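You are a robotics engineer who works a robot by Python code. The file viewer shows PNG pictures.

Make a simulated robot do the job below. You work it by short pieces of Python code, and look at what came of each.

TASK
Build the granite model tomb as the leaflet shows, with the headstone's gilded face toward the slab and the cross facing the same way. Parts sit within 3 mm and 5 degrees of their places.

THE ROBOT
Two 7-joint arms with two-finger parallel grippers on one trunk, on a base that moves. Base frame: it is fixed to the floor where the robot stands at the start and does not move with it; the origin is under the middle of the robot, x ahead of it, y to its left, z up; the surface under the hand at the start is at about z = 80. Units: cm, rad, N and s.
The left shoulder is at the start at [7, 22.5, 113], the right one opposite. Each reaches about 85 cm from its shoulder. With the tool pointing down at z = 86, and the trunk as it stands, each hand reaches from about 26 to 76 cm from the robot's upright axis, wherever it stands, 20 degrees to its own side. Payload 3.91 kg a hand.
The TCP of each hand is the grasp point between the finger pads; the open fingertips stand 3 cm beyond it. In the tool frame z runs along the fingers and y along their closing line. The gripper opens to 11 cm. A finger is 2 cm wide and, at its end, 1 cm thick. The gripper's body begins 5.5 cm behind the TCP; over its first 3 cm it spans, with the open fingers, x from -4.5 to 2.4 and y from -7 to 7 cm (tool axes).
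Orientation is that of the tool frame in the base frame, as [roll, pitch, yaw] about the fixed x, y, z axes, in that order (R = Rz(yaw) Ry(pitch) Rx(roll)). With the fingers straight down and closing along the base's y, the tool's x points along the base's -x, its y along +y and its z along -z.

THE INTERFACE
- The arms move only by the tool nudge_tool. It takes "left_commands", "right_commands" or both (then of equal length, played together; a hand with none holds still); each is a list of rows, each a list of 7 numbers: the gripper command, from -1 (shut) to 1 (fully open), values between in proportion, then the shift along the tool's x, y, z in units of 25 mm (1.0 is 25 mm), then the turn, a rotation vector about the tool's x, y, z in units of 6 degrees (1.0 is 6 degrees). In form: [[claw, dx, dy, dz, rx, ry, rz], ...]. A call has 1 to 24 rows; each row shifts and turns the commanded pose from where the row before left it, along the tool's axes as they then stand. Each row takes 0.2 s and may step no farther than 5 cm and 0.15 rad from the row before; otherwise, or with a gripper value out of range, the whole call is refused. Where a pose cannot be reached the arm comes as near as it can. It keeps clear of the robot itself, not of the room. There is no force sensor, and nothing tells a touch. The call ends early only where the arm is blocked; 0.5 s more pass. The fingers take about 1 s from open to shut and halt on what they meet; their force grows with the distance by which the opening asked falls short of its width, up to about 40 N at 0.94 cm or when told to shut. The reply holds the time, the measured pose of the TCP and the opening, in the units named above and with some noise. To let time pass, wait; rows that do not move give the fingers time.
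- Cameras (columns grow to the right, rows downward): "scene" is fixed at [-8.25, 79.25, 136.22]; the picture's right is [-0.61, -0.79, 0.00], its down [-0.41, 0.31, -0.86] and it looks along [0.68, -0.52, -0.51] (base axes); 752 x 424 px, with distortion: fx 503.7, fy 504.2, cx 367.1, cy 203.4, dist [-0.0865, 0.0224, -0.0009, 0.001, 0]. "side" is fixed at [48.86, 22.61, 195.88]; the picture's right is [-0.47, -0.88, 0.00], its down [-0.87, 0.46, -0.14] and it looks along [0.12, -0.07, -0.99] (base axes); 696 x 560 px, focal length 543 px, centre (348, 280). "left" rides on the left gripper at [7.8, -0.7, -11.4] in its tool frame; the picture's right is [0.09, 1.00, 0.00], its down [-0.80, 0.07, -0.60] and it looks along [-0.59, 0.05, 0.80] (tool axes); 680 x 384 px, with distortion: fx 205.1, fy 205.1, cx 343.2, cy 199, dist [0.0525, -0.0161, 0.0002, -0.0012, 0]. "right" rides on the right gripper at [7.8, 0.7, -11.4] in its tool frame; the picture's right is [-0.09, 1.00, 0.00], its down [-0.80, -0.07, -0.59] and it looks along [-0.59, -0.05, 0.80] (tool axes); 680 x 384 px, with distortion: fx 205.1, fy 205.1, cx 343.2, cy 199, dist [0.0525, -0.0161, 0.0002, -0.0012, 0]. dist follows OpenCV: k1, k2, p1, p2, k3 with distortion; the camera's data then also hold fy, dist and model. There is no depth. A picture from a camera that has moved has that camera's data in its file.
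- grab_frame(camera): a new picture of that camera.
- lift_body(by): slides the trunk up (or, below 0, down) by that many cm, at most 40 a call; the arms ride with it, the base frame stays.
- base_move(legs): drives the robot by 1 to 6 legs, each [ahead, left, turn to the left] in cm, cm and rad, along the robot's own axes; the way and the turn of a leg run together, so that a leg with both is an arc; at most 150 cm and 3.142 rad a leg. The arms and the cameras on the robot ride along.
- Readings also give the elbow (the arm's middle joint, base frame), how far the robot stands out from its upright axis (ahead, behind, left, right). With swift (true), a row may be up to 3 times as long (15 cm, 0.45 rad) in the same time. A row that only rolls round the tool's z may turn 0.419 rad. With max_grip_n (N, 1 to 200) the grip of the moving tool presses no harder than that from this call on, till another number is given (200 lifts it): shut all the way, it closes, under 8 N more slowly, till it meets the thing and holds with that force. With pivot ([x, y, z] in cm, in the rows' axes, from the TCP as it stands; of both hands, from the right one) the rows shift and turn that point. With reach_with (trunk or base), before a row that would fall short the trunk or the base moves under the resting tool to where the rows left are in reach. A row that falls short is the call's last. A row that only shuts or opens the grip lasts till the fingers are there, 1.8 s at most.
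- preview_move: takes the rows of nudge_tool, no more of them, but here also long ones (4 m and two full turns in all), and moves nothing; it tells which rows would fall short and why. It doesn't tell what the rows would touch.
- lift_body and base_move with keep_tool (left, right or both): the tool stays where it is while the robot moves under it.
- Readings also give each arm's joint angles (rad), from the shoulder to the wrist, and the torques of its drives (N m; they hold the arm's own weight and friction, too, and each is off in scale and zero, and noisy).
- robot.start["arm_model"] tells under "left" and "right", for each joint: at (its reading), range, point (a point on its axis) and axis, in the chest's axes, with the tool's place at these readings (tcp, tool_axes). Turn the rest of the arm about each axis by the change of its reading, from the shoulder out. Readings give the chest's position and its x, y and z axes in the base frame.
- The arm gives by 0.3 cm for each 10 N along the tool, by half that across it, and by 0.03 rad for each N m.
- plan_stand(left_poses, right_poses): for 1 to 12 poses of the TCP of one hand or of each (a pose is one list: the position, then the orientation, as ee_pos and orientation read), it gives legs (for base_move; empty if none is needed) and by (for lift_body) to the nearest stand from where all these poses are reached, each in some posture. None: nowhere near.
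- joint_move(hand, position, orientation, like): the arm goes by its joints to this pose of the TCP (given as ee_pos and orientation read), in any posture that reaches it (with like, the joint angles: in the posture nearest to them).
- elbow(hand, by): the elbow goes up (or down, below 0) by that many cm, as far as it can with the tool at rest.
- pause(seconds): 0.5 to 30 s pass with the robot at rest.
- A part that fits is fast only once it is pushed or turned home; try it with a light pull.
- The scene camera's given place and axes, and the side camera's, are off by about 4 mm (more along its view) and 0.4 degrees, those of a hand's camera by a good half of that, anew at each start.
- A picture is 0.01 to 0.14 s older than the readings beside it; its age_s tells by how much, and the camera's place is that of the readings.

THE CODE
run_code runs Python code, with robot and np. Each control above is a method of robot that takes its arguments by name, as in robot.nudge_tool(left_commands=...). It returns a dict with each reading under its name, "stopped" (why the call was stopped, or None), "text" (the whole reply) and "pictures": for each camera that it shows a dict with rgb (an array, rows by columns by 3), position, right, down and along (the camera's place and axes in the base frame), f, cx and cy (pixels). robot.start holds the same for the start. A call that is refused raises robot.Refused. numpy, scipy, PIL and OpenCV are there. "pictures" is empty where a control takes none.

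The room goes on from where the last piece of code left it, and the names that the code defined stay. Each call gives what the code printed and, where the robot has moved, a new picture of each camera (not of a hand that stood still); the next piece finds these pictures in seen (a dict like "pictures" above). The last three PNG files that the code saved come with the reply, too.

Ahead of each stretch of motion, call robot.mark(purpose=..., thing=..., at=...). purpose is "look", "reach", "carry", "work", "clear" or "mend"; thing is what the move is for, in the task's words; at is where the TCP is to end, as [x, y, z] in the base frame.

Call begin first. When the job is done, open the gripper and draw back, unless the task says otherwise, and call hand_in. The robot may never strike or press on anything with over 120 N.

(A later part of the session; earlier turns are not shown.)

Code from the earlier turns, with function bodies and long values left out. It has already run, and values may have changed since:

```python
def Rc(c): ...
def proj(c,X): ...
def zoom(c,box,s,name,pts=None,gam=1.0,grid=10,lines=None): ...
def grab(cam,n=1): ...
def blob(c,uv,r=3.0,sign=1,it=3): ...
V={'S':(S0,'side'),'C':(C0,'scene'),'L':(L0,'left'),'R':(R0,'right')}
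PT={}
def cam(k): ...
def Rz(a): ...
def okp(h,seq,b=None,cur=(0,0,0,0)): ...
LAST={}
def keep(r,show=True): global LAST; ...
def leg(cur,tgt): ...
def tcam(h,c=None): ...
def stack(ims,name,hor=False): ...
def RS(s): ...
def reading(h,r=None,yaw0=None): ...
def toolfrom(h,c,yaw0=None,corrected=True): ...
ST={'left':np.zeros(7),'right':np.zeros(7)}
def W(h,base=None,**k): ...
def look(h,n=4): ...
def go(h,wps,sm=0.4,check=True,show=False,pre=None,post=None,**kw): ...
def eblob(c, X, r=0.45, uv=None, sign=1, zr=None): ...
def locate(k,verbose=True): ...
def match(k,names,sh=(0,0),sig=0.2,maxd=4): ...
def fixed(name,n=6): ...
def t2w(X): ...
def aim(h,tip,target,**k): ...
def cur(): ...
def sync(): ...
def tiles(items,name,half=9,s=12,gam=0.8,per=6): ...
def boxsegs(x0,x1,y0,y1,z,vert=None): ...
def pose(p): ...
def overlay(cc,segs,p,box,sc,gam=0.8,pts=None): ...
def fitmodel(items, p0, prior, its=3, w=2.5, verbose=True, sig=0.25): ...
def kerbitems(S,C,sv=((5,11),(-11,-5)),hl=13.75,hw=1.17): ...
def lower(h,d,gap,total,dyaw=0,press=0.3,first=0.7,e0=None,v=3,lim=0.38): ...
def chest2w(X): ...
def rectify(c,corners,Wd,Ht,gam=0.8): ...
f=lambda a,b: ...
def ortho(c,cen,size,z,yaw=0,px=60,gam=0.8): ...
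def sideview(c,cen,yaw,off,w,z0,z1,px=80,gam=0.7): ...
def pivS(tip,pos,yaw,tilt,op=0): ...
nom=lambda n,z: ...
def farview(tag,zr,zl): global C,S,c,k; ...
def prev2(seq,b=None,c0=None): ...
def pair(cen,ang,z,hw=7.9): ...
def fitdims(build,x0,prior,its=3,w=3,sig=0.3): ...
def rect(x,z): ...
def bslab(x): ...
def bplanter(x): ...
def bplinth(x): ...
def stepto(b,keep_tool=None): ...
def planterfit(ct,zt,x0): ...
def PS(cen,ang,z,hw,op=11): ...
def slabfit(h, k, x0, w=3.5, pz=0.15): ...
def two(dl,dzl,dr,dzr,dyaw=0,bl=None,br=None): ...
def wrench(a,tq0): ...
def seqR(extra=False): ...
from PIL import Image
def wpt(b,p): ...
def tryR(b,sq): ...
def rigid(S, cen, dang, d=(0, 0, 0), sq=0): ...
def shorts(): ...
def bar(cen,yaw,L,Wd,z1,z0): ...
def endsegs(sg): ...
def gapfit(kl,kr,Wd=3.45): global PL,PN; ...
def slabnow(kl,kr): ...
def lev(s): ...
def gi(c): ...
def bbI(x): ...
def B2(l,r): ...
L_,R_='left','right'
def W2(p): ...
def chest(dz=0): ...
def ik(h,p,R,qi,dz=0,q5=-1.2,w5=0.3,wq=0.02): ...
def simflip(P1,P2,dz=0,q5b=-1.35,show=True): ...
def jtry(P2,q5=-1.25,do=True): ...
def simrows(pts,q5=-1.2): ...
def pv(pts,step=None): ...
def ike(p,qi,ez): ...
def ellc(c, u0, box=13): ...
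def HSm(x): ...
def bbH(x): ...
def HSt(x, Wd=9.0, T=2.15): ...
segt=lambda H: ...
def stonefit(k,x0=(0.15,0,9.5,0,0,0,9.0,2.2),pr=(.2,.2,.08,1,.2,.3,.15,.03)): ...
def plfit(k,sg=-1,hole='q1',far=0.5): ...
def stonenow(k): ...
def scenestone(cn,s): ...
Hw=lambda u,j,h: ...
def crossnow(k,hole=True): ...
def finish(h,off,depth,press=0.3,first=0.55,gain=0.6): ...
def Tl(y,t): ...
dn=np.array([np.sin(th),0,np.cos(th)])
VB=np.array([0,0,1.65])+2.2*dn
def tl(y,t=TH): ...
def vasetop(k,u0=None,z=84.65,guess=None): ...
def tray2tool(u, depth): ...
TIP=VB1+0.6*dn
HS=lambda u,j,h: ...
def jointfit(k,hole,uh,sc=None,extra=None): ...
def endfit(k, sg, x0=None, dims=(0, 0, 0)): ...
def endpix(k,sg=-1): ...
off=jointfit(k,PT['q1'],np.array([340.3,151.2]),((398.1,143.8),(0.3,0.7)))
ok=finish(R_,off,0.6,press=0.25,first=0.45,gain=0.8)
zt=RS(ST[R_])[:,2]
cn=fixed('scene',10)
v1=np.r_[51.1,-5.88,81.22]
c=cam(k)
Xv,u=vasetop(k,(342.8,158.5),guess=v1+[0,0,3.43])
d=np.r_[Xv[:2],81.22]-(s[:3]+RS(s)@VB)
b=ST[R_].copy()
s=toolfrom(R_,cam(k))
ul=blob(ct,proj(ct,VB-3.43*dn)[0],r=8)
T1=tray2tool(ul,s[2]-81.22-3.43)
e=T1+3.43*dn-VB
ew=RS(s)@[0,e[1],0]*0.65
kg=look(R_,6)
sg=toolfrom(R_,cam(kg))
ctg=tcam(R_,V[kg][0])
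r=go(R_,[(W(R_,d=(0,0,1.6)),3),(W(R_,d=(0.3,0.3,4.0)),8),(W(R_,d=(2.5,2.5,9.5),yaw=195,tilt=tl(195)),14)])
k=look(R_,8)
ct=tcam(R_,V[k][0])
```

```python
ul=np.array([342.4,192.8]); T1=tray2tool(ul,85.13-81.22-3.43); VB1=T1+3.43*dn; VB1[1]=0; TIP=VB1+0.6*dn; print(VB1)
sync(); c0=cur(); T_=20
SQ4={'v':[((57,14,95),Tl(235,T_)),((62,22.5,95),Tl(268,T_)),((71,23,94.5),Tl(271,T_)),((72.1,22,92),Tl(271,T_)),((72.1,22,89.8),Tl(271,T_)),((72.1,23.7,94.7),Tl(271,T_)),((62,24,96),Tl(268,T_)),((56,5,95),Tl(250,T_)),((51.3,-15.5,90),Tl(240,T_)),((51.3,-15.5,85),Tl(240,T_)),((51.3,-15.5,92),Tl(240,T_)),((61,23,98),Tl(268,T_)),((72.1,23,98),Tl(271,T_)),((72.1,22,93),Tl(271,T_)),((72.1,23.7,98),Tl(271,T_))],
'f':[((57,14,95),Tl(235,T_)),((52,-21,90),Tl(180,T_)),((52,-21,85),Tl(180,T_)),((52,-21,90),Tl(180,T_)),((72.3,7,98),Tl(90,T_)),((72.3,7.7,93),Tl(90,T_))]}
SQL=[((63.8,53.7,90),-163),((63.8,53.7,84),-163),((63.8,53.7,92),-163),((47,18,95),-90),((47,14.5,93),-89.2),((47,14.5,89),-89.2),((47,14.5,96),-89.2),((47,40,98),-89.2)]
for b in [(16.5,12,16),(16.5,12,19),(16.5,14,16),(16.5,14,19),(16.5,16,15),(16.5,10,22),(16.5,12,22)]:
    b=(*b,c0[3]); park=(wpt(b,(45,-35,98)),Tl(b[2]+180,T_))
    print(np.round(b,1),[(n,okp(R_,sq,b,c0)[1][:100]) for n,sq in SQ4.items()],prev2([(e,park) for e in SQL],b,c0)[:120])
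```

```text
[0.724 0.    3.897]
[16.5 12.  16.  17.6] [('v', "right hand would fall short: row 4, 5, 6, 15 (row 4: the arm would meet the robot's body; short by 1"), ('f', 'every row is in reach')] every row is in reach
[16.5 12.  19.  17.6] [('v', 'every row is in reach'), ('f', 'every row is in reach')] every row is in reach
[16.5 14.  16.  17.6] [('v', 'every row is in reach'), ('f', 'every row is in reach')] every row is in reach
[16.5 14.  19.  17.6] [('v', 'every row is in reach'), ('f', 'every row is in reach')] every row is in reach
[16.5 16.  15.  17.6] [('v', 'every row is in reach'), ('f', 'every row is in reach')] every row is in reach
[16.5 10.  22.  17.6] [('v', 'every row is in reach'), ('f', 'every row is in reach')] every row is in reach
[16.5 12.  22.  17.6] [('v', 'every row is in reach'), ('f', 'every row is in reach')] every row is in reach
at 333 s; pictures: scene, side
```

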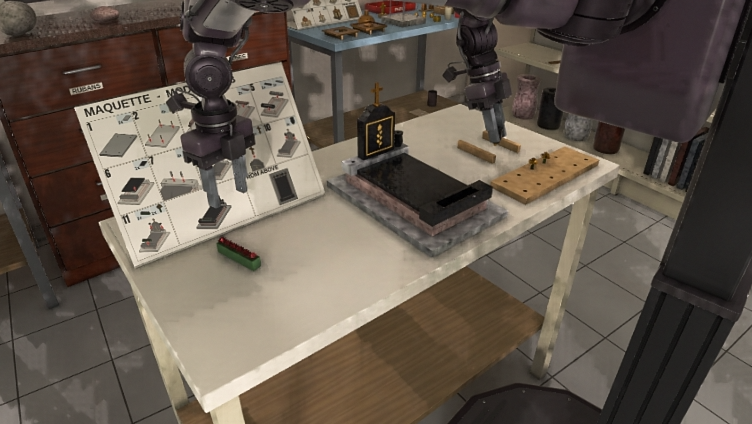

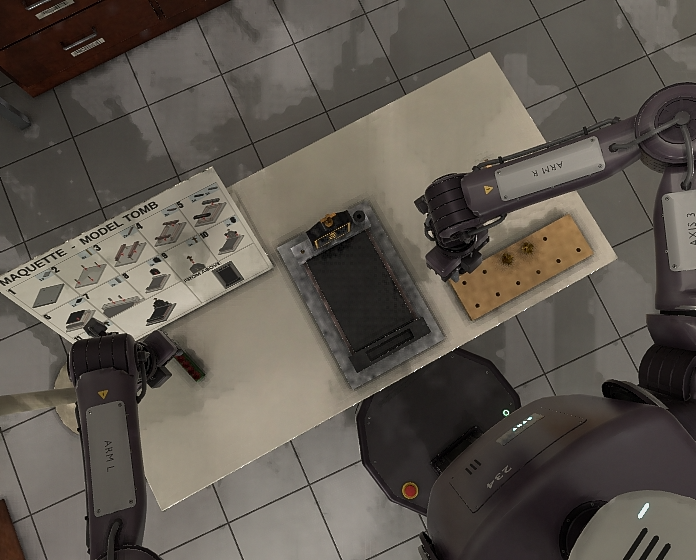

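```python
robot.mark(purpose='carry',thing='vase',at=[72.12,21.9,90])
b0=np.array(LAST['robot x, y, heading']); b0[2]=np.degrees(b0[2]); bt=np.array([16.1,13.4,19.0])
r=keep(robot.base_move(legs=[leg(b0,bt)],keep_tool='left'))
b1=np.array(LAST['robot x, y, heading']); b1[2]=np.degrees(b1[2]); G=Rz(b1[2]-b0[2])
s=ST[R_].copy(); s[:3]=G@(s[:3]-[b0[0],b0[1],0])+[b1[0],b1[1],0]; s[3]+=b1[2]-b0[2]; s[4:6]=G[:2,:2]@s[4:6]; ST[R_]=s
k=look(R_); kl=look(L_)
for a,kk in((R_,k),(L_,kl)):
    m=(reading(a)+toolfrom(a,cam(kk)))/2; print(a,(m-ST[a]).round(2))
assert not r['stopped']
m=(reading(R_)+toolfrom(R_,cam(k)))/2; ST[R_][:4]=m[:4]
m=(reading(L_)+toolfrom(L_,cam(kl)))/2; ST[L_][:6]=m[:6]
yw=270.9
r=go(R_,[(W(R_,p=(56.5,14,95),yaw=235,tilt=tl(235)),18),(W(R_,p=(61.5,22.7,95),yaw=268,tilt=tl(268)),18),(aim(R_,VB1,PT['q4']+[-0.6,0.9,4.3],yaw=yw,tilt=tl(yw)),14),(aim(R_,VB1,PT['q4']+[0,0.1,2.3],yaw=yw,tilt=tl(yw)),4)])
k=look(R_,8); c=cam(k); s=toolfrom(R_,c); Rr=RS(s); print(k,s.round(2),(t2w(TIP)-PT['q4']).round(2)); cn=fixed('scene',12)
stack([zoom(c,(300,95,385,215),7,None,gam=0.65,pts=proj(c,[PT['q4'],t2w(TIP)])),zoom(cn,(335,130,370,172),20,None,gam=0.8,grid=2,pts=proj(cn,[PT['q4'],t2w(TIP)]))],'a.png',hor=True)
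```

```text
clock: 335.3
left_ee_pos: [63.91, 53.46, 95.91]
left_orientation: [-3.141, 0.007, 0.291]
left_opening: 4.99
left_joint angles: [1.703, 0.506, -2.1, 1.23, -1.168, 0.262, -0.86]
left_joint torques: [18.36, 0.05, 7.1, -1.55, -0.04, -0.07, 0.01]
left_elbow: [36.56, 57.78, 133.04]
right_ee_pos: [55.79, 7.45, 94.7]
right_orientation: [3.135, 0.35, 0.413]
right_opening: 2.38
right_joint angles: [1.744, 0.654, -2.145, 1.906, -1.244, 0.29, -0.471]
right_joint torques: [13.1, -0.75, 6.2, -0.85, -0.39, 0.09, 0.05]
right_elbow: [58.73, -14.0, 133.48]
trunk travel left (down, up): [-79.8, 14.2]
robot x, y, heading: [16.41, 13.65, 0.329]
stands out: [68.6, 26.5, 43.6, 47.0]
chest position: [16.67, 13.46, 130.34]
chest axes: [[0.9468, 0.3218, -0.005], [-0.3218, 0.9468, -0.0002], [0.0046, 0.0018, 1.0]]
right [-0.26 -0.5  -0.34 -0.15 -0.23 -0.03  2.38]
left [ 0.11 -0.26 -0.25 -0.21 -0.15  0.35 -0.01]
right rows 17 t 339.4 cmd [ 72.11  22.09  92.5  270.9  -20.    -0.31   0.  ] read-cmd [ 0.08  0.28 -0.04 -0.17 -0.23  0.2   2.38] q [ 1.63 -0.19 -2.45  0.85 -1.26  0.54 -1.81] tq [19.03, 1.05, 2.63, -5.55, -0.58, -0.32, 0.11]
R123 [ 72.07  22.15  92.37 270.8  -20.15  -0.22   2.38] [-0.05  0.15  1.57]
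at 339 s; pictures: scene, right, side, a.png
```

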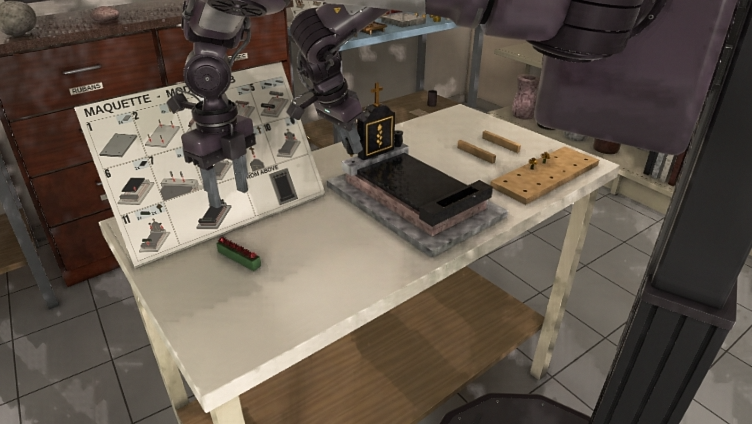

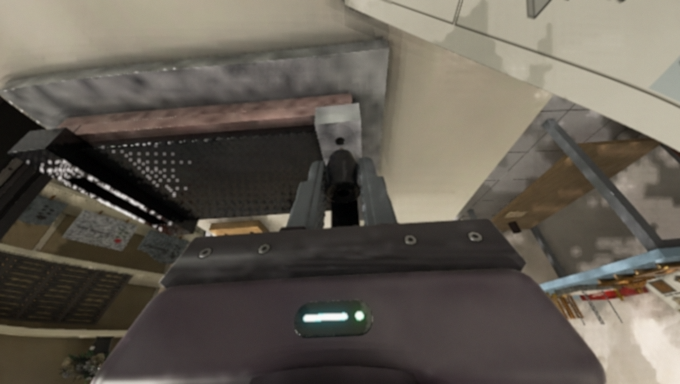

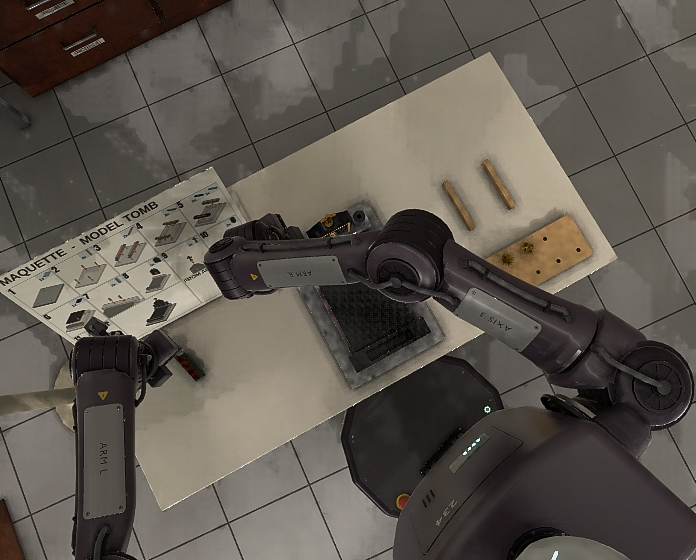

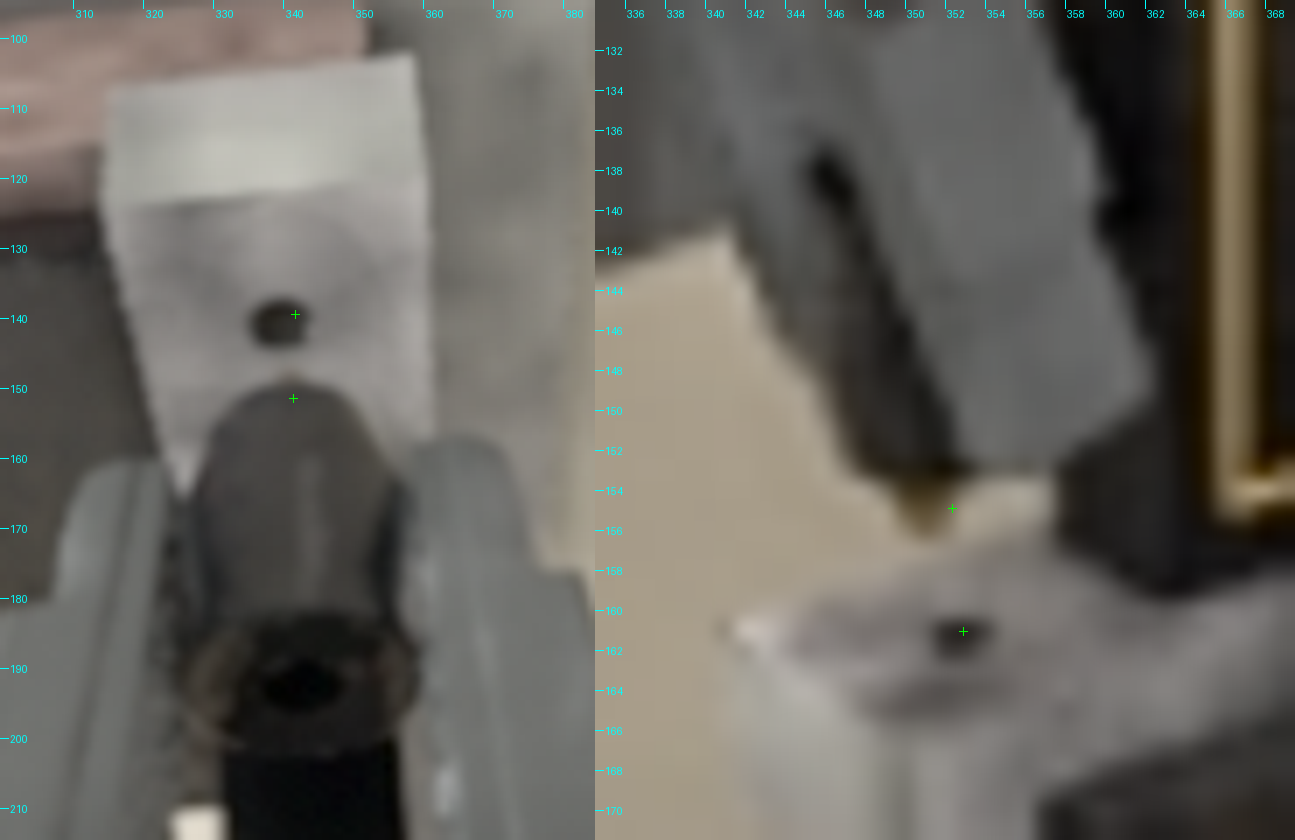

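```python
uh=eblob(c,PT['q4'],uv=(339.4,140.8)); print(uh)
off=jointfit(k,PT['q4'],uh,((351.0,155.4),(0.3,0.7)))
b=ST[R_].copy(); dx=-off[:2]*0.8
r=go(R_,[(W(R_,b,d=(dx[0],dx[1],-0.6)),2),(W(R_,b,d=(dx[0],dx[1],-off[2]+0.35)),2)],sm=0.2)
k=look(R_,8); cn=fixed('scene',12); c=cam(k); s=toolfrom(R_,c); Rr=RS(s); print((t2w(TIP)-PT['q4']).round(2))
stack([zoom(c,(305,100,380,175),10,None,gam=0.65,grid=5,pts=proj(c,[PT['q4'],t2w(TIP)])),zoom(cn,(343,148,363,168),38,None,gam=0.9,grid=2)],'a.png',hor=True)
```

```text
[339.367 140.807]
R123 off [0.15 0.29 1.57] res [ 0.1 -0.   0.2  0.4  0.1  1.1 -0.4 -0.8 -0.7  0.3 -0.9]
right rows 5 t 340.6 cmd [ 71.99  21.86  91.28 270.9  -20.    -0.31   0.  ] read-cmd [ 0.06  0.34  0.12 -0.17 -0.23  0.2   2.38] q [ 1.61 -0.19 -2.46  0.83 -1.25  0.54 -1.81] tq [18.46, 0.35, 2.36, -5.24, -0.56, -0.34, 0.01]
[-0.11  0.03  0.6 ]
at 341 s; pictures: scene, right, side, a.png
```

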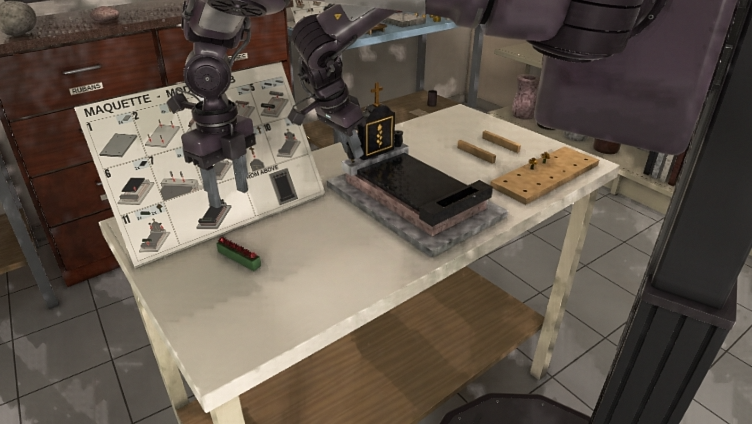

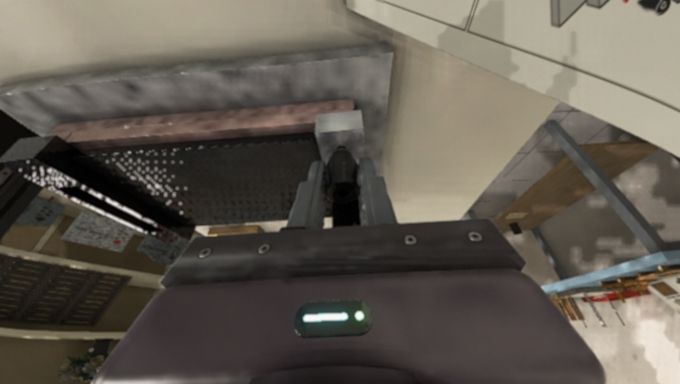

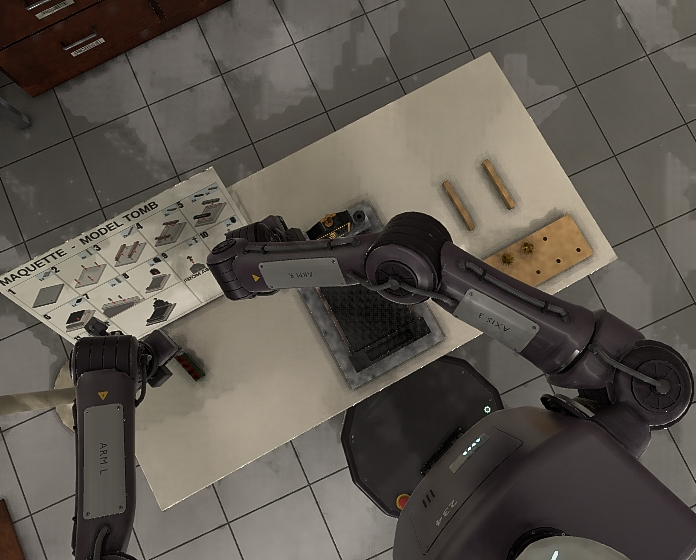

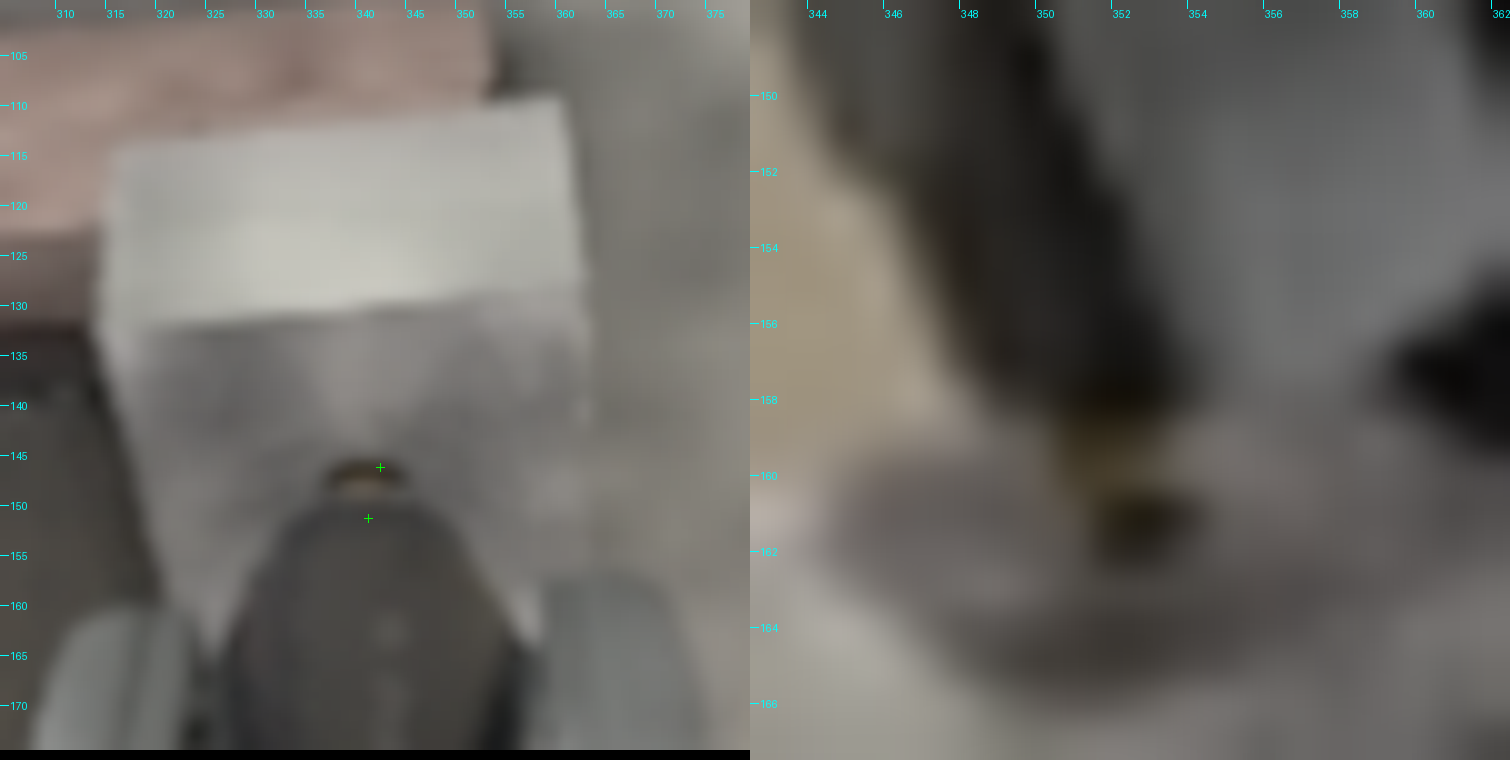

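```python
off=jointfit(k,PT['q4'],np.array([341.1,149.4]),((352.0,160.2),(0.3,0.7)))
ok=finish(R_,off,0.6,press=0.25,first=0.45,gain=0.7); print(ok)
k=look(R_,8); cn=fixed('scene',12); c=cam(k); s=toolfrom(R_,c); Rr=RS(s); print((t2w(TIP)-PT['q4']).round(2),reading(R_))
stack([zoom(c,(305,105,380,215),7,None,gam=0.65,grid=5),zoom(cn,(340,138,370,170),24,None,gam=0.8,grid=2)],'a.png',hor=True)
```

```text
R124 off [0.02 0.2  0.44] res [ 0.2 -0.3  0.5  0.2  0.1  0.6 -1.3 -0.4 -1.3 -0.5 -1. ]
right rows 5 t 341.9 cmd [ 71.98  21.72  90.38 270.9  -20.    -0.31   0.  ] read-cmd [ 0.01  0.2   0.17  0.11 -0.22 -0.19  2.38] q [ 1.59 -0.19 -2.47  0.83 -1.24  0.52 -1.8 ] tq [17.47, -0.4, 2.51, -5.42, -0.71, -0.02, 0.0]
entry [-0.08 -0.15 -0.08]
right rows 2 t 342.5 cmd [ 71.98  21.72  89.98 270.9  -20.    -0.31   0.  ] read-cmd [-0.19  0.3   0.3   0.01 -0.22 -0.2   2.38] q [ 1.56 -0.19 -2.44  0.8  -1.26  0.49 -1.83] tq [15.35, -0.41, 2.24, -4.25, -0.09, -0.08, 0.01]
end [-0.14 -0.08  0.12]
True
[-0.14 -0.22 -0.62] [ 71.79   22.02   90.28  270.908 -20.22   -0.518   2.38 ]
at 343 s; pictures: scene, right, side, a.png
```

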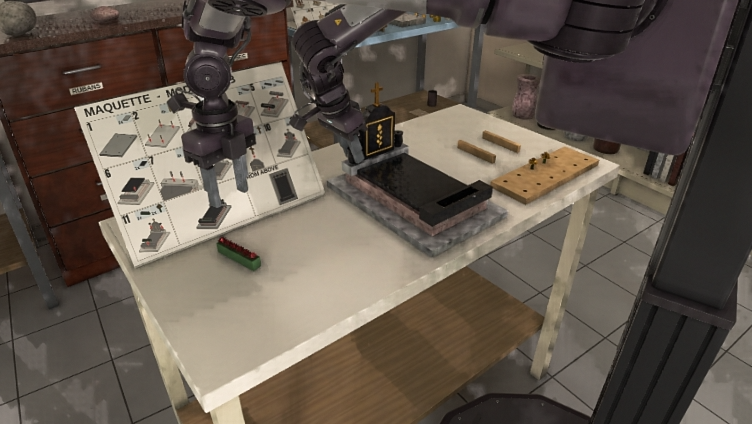

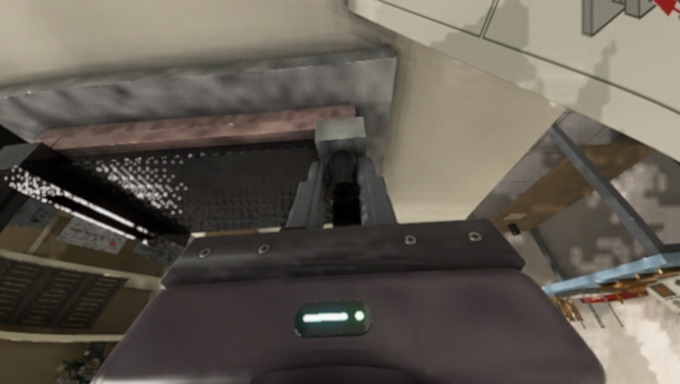

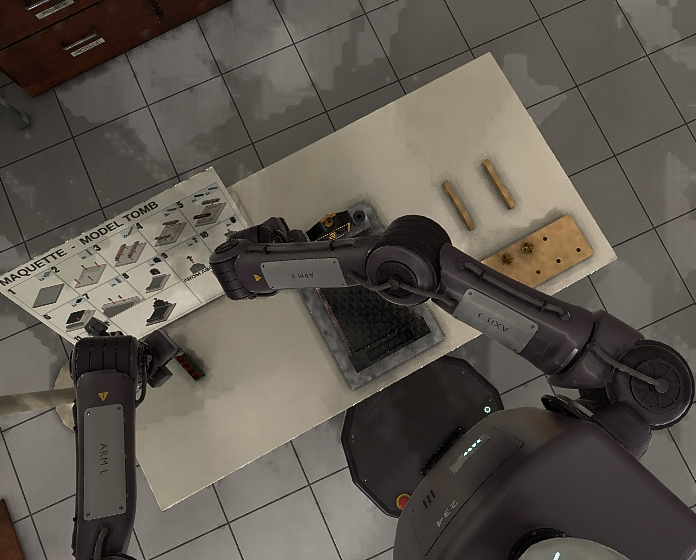

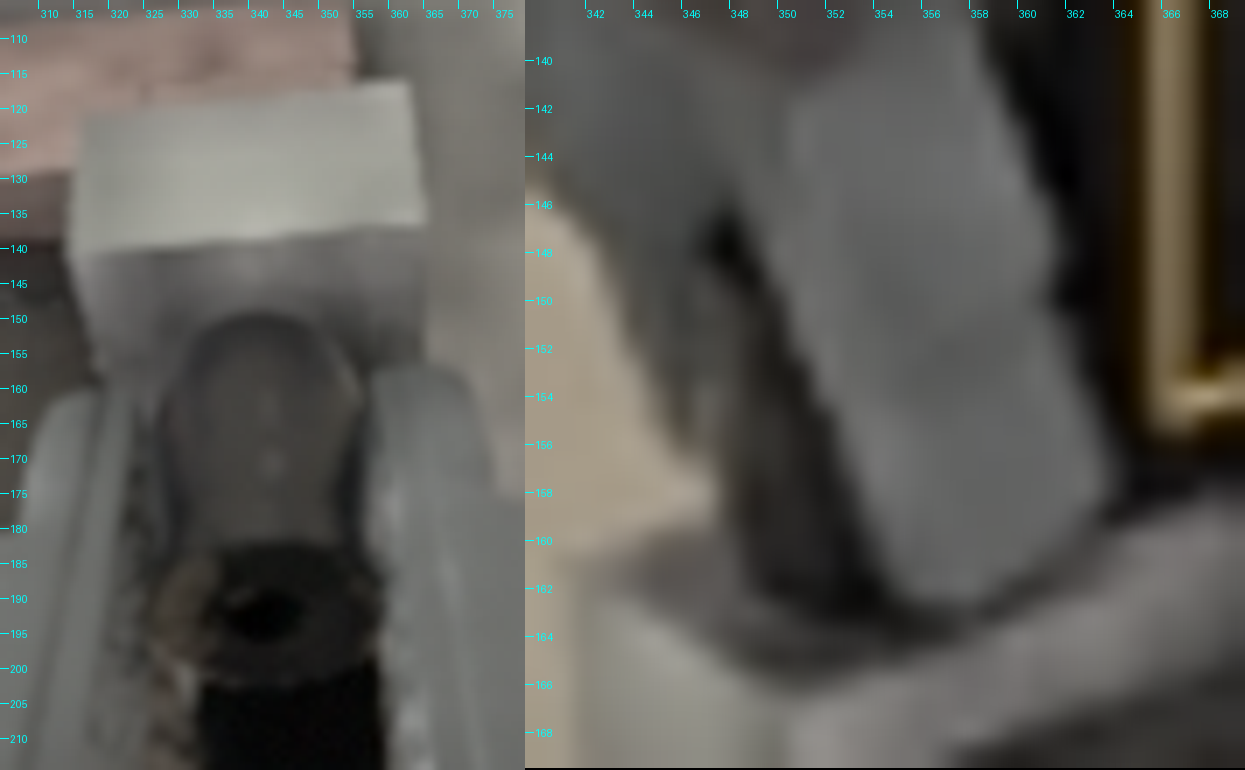

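```python
robot.mark(purpose='clear',thing='vase',at=[72,23.4,94.7])
zt=RS(ST[R_])[:,2]
r=go(R_,[(W(R_,d=-zt*5.0,op=4.3),7)],pre=4.0)
k=look(R_,8); kV2=k; c=cam(k); cn=fixed('scene',12)
stack([zoom(c,(305,95,380,190),8,None,gam=0.6,pts=proj(c,[PT['q4'],nom('q4',89.72)])),zoom(cn,(340,138,370,170),24,None,gam=0.7,grid=2,pts=proj(cn,[PT['q4'],nom('q4',89.72)]))],'a.png',hor=True)
F1=np.array([51.17,-15.92,81.22]); F2=np.array([51.23,-20.92,81.22]); ims=[]
for kk,F in(('R119',F1),('R119',F2),('R117',F1),('R110',F1),('R109',F1),('R102',F2)):
    c=cam(kk); u=proj(c,F+[0,0,1.5])[0].round().astype(int); ims.append(zoom(c,(u[0]-35,u[1]-35,u[0]+35,u[1]+35),7,None,gam=0.75,pts=proj(c,[F+[0,0,h] for h in(0,1,2,3)])))
stack([Image.fromarray(np.hstack([np.array(i) for i in ims[:3]])),Image.fromarray(np.hstack([np.array(i) for i in ims[3:]]))],'b.png')
zoom(cn,(522,145,556,175),36,'c.png',gam=0.8,grid=2,pts=proj(cn,[F+[0,0,h] for h in(0,1,2,3) for F in(F1,F2)]))
```

```text
right rows 7 t 345.1 cmd [ 71.95  23.43  94.68 270.9  -20.    -0.31   4.3 ] read-cmd [ 0.05  0.31  0.24  0.11 -0.28 -0.19  0.48] q [ 1.65 -0.22 -2.42  0.8  -1.34  0.56 -1.86] tq [17.69, -0.05, 2.35, -5.74, -0.68, -0.15, 0.0]
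at 345 s; pictures: scene, right, side, a.png, b.png, c.png
```

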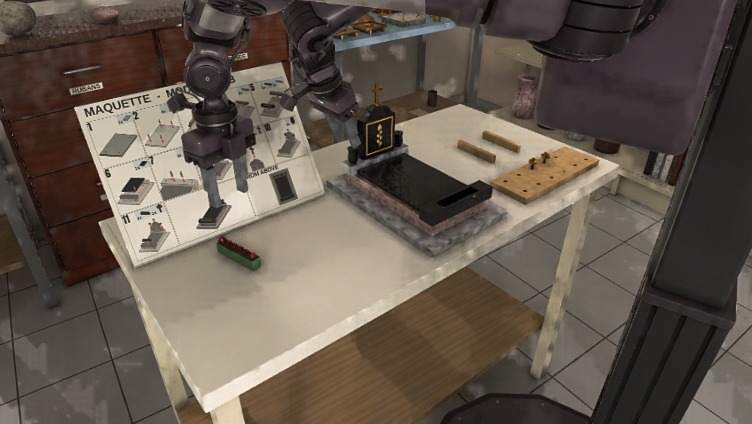

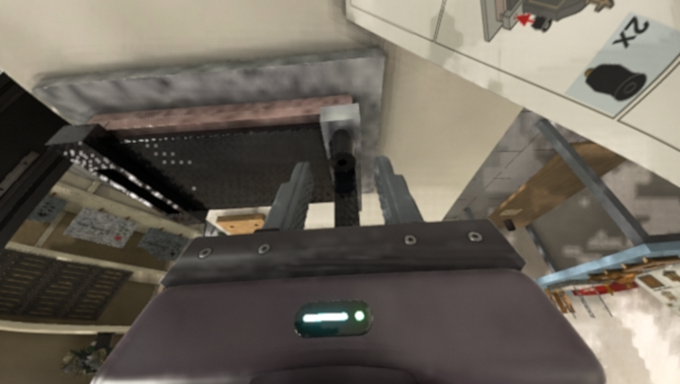

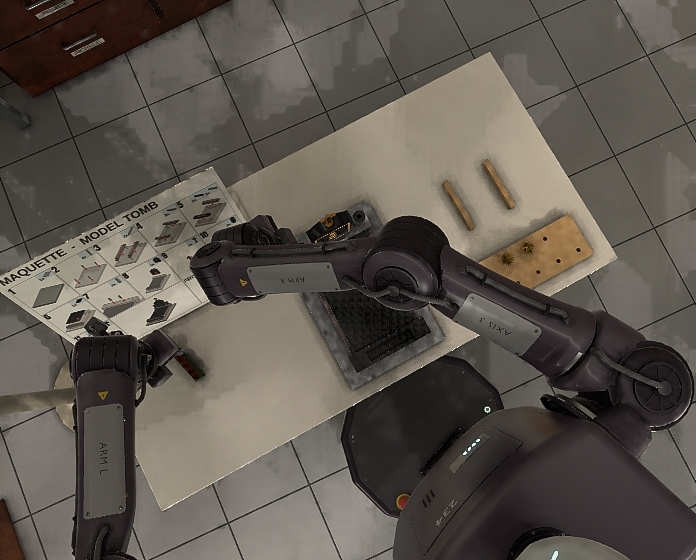

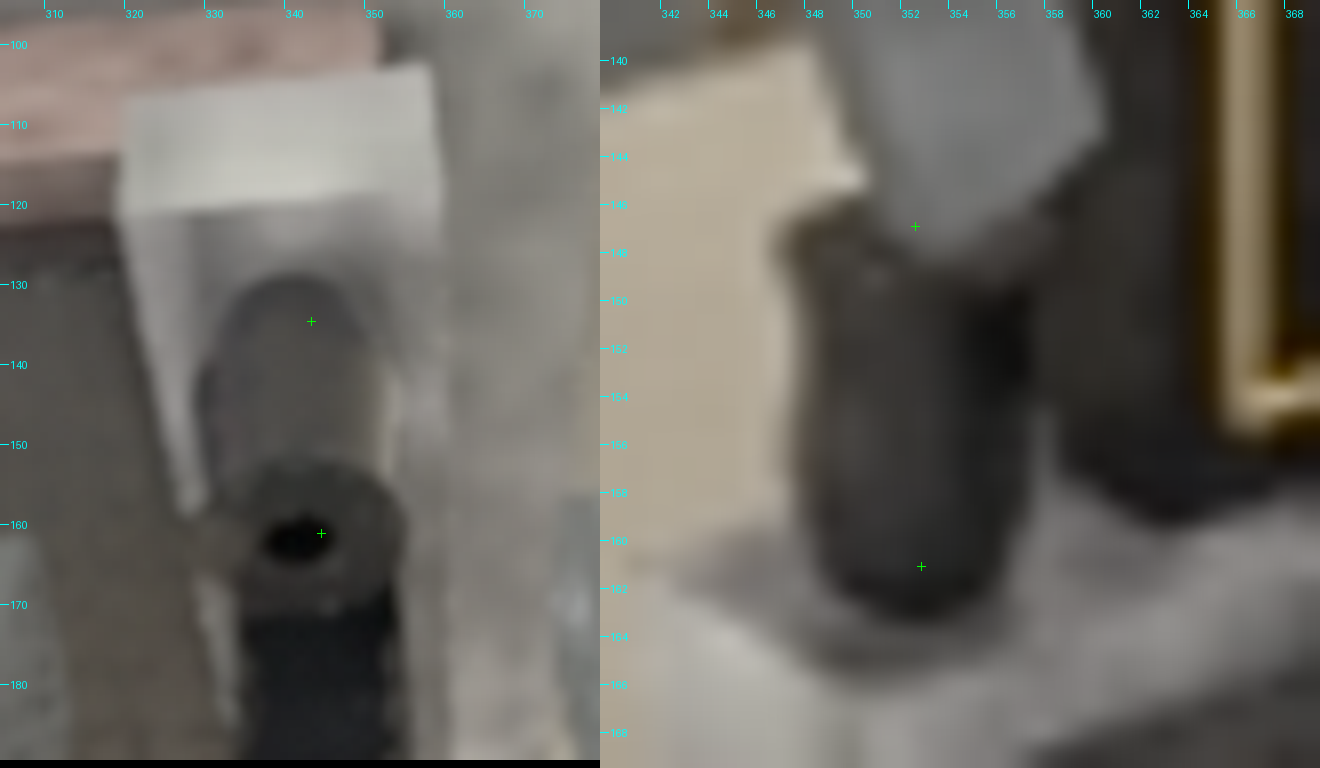

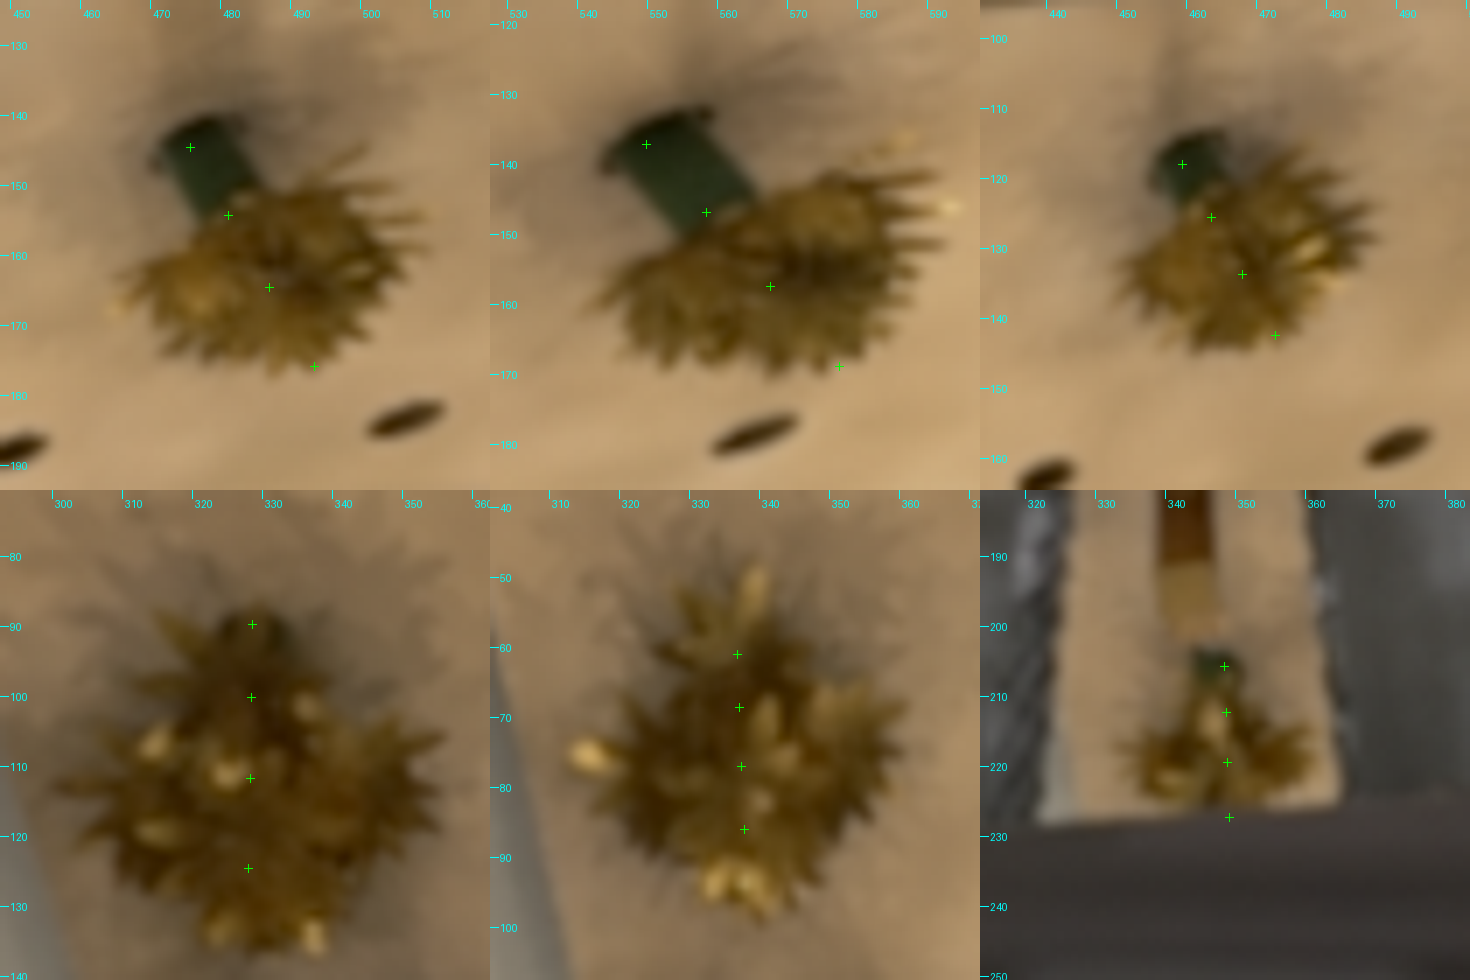

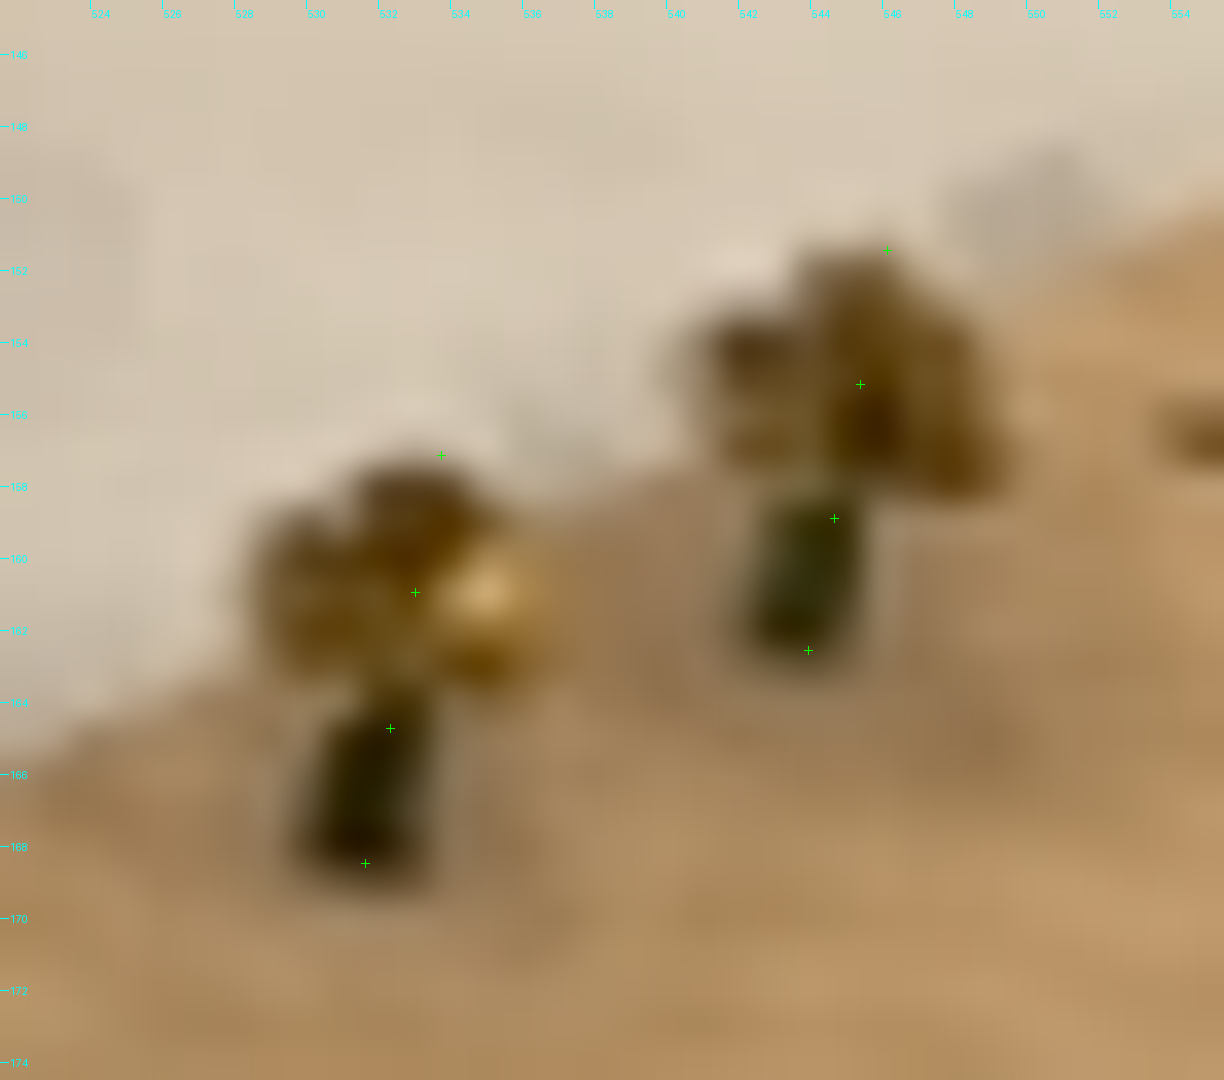

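```python
c=V['C3'][0]; cs0=V['S'][0] if 'S' in V else None
ims=[zoom(c,(115,185,245,262),11,None,gam=1.3,grid=0)]
stack(ims,'a.png')
c=grab('left',8); Image.fromarray(c['rgb']).crop((340,0,680,190)).resize((1360,760),Image.BICUBIC).save('b.png')
# which earlier hand views saw the leaflet's step 11 and final picture?
P11=np.array([76.5,66,86]); PF=np.array([77,54,87])
for kk in V:
    if V[kk][1] in('left','right'):
        c=cam(kk)
        for n,P_ in(('11',P11),('F',PF)):
            Y=(P_-c['position'])@Rc(c).T
            if Y[2]>0 and abs(Y[0]/Y[2])<1.5 and abs(Y[1]/Y[2])<0.9:
                u=proj(c,P_)[0]
                if 0<u[0]<680 and 0<u[1]<230 and np.linalg.norm(Y)<40: print(kk,n,u.round(),np.linalg.norm(Y).round())
```

```text
at 345 s; pictures: a.png, b.png
```

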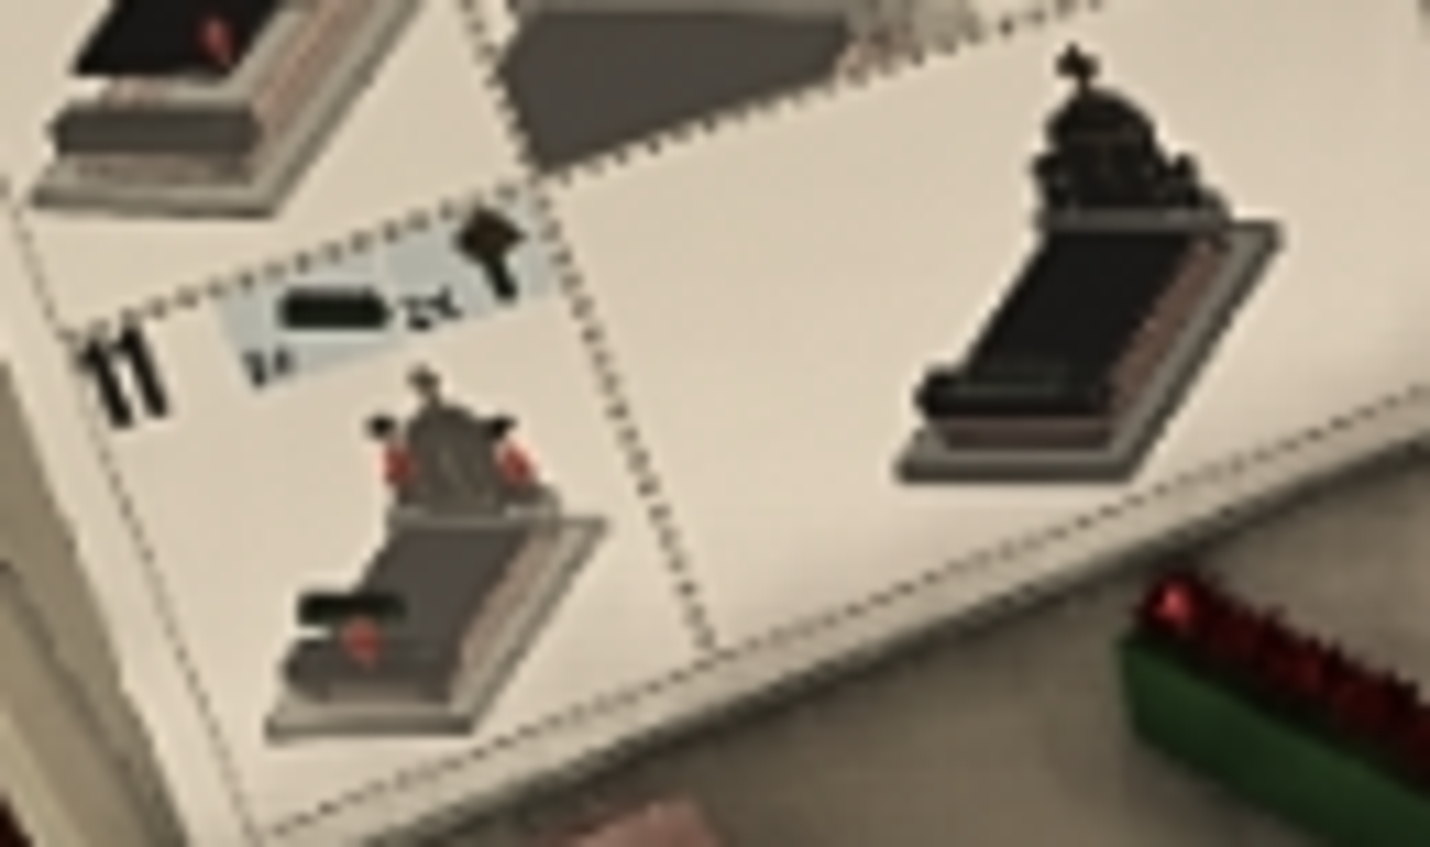

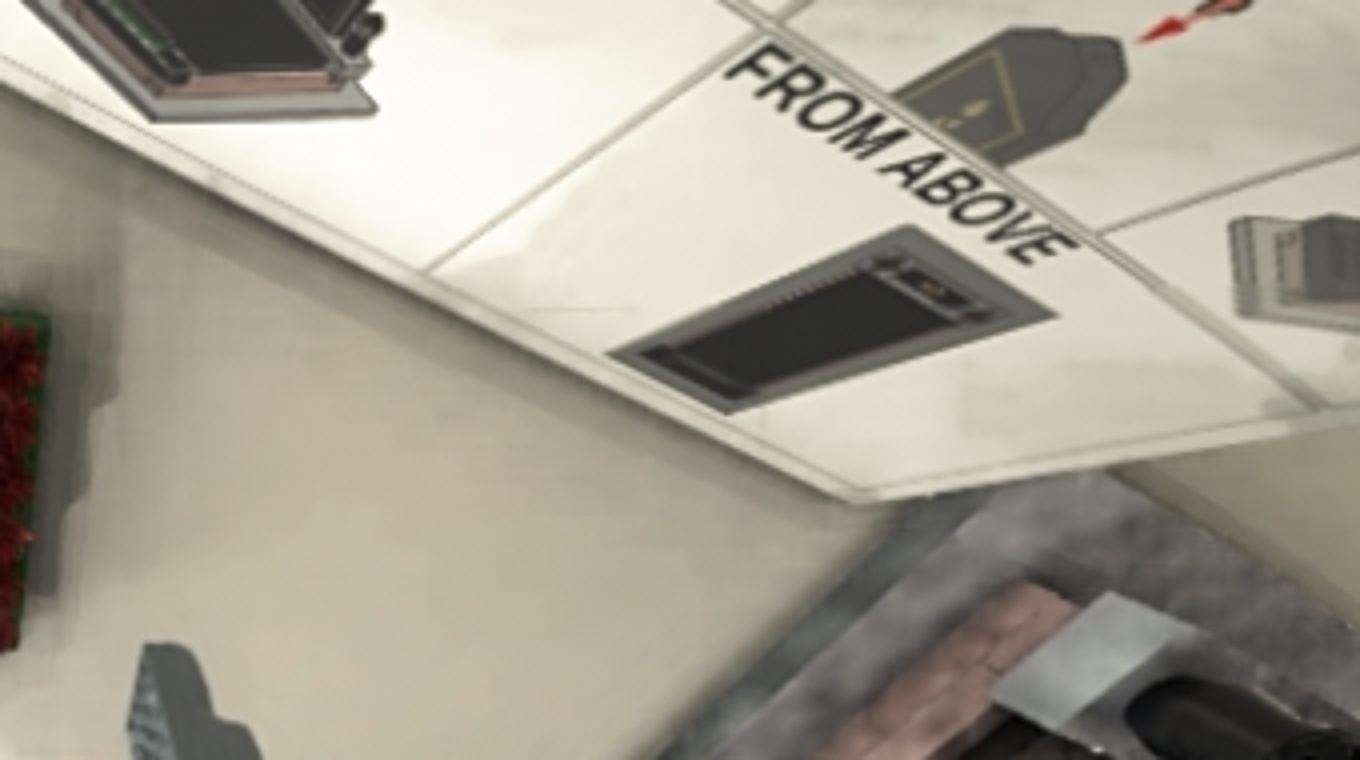

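```python
TH=12.; th=np.radians(TH); dn=np.array([np.sin(th),0,np.cos(th)]); FH=np.array([0,0,2.35]); FB=FH+2.0*dn
def tl(y,t=None): return (Rz(y-90)@[TH if t is None else t,0,0])[:2]
F1=np.array([51.1,-15.95,81.22]); F2=np.array([51.17,-20.95,81.22])
ST[R_][:3]+=[0.05,0.25,0.15]
sync(); print(okp(R_,[((61.5,24,96),Tl(270,16)),((55,5,94),Tl(270,12)),((51.2,-15,91),Tl(270,12)),((51.1,-15.4,85.5),Tl(270,12)),((51.1,-15.4,92),Tl(270,12)),((55,5,97),Tl(270,12)),((61,23,99),Tl(271,12)),((72.1,22.5,99),Tl(271,12)),((72.1,21.8,92.6),Tl(271,12)),((72.1,23,98),Tl(271,12))])[1])
robot.mark(purpose='reach',thing='yellow flower',at=[51.1,-15.5,85.5])
r=go(R_,[(W(R_,p=(67,24,95.8),op=4.5),14),(W(R_,p=(60.5,22,96),yaw=270,tilt=tl(270,16)),20),(W(R_,p=(54.5,3,94),yaw=270,tilt=tl(270)),24),(aim(R_,FB,F1+[0.1,0.8,5.5],op=4.5,tilt=tl(270),yaw=270),22),(aim(R_,FB,F1+[0,0,3.0],op=4.5,tilt=tl(270),yaw=270),6)])
k=look(R_,8); c=cam(k); print(k,toolfrom(R_,c).round(2),cur()); cn=fixed('scene',10)
zoom(c,(290,100,400,200),9,'b.png',gam=0.75,pts=proj(c,[F1,F1+[0,0,2],F2,F2+[0,0,2]]))
```

```text
every row is in reach
right rows 17 t 349.8 cmd [ 51.1  -15.46  88.52 270.   -12.     0.     4.5 ] read-cmd [-0.08 -0.07 -0.15 -0.21 -0.49  0.01 -0.02] q [ 1.76  1.54 -2.44  2.23 -1.2  -0.52 -2.15] tq [3.85, -1.97, 4.42, 1.62, -0.33, -0.16, -0.05]
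R127 [ 50.96 -15.77  88.4  269.88 -12.49   0.11   4.48] (np.float64(16.121289439243093), np.float64(13.191243209223016), np.float64(18.77738228568069), np.float64(16.90000000000002))
at 350 s; pictures: scene, right, side, b.png
```

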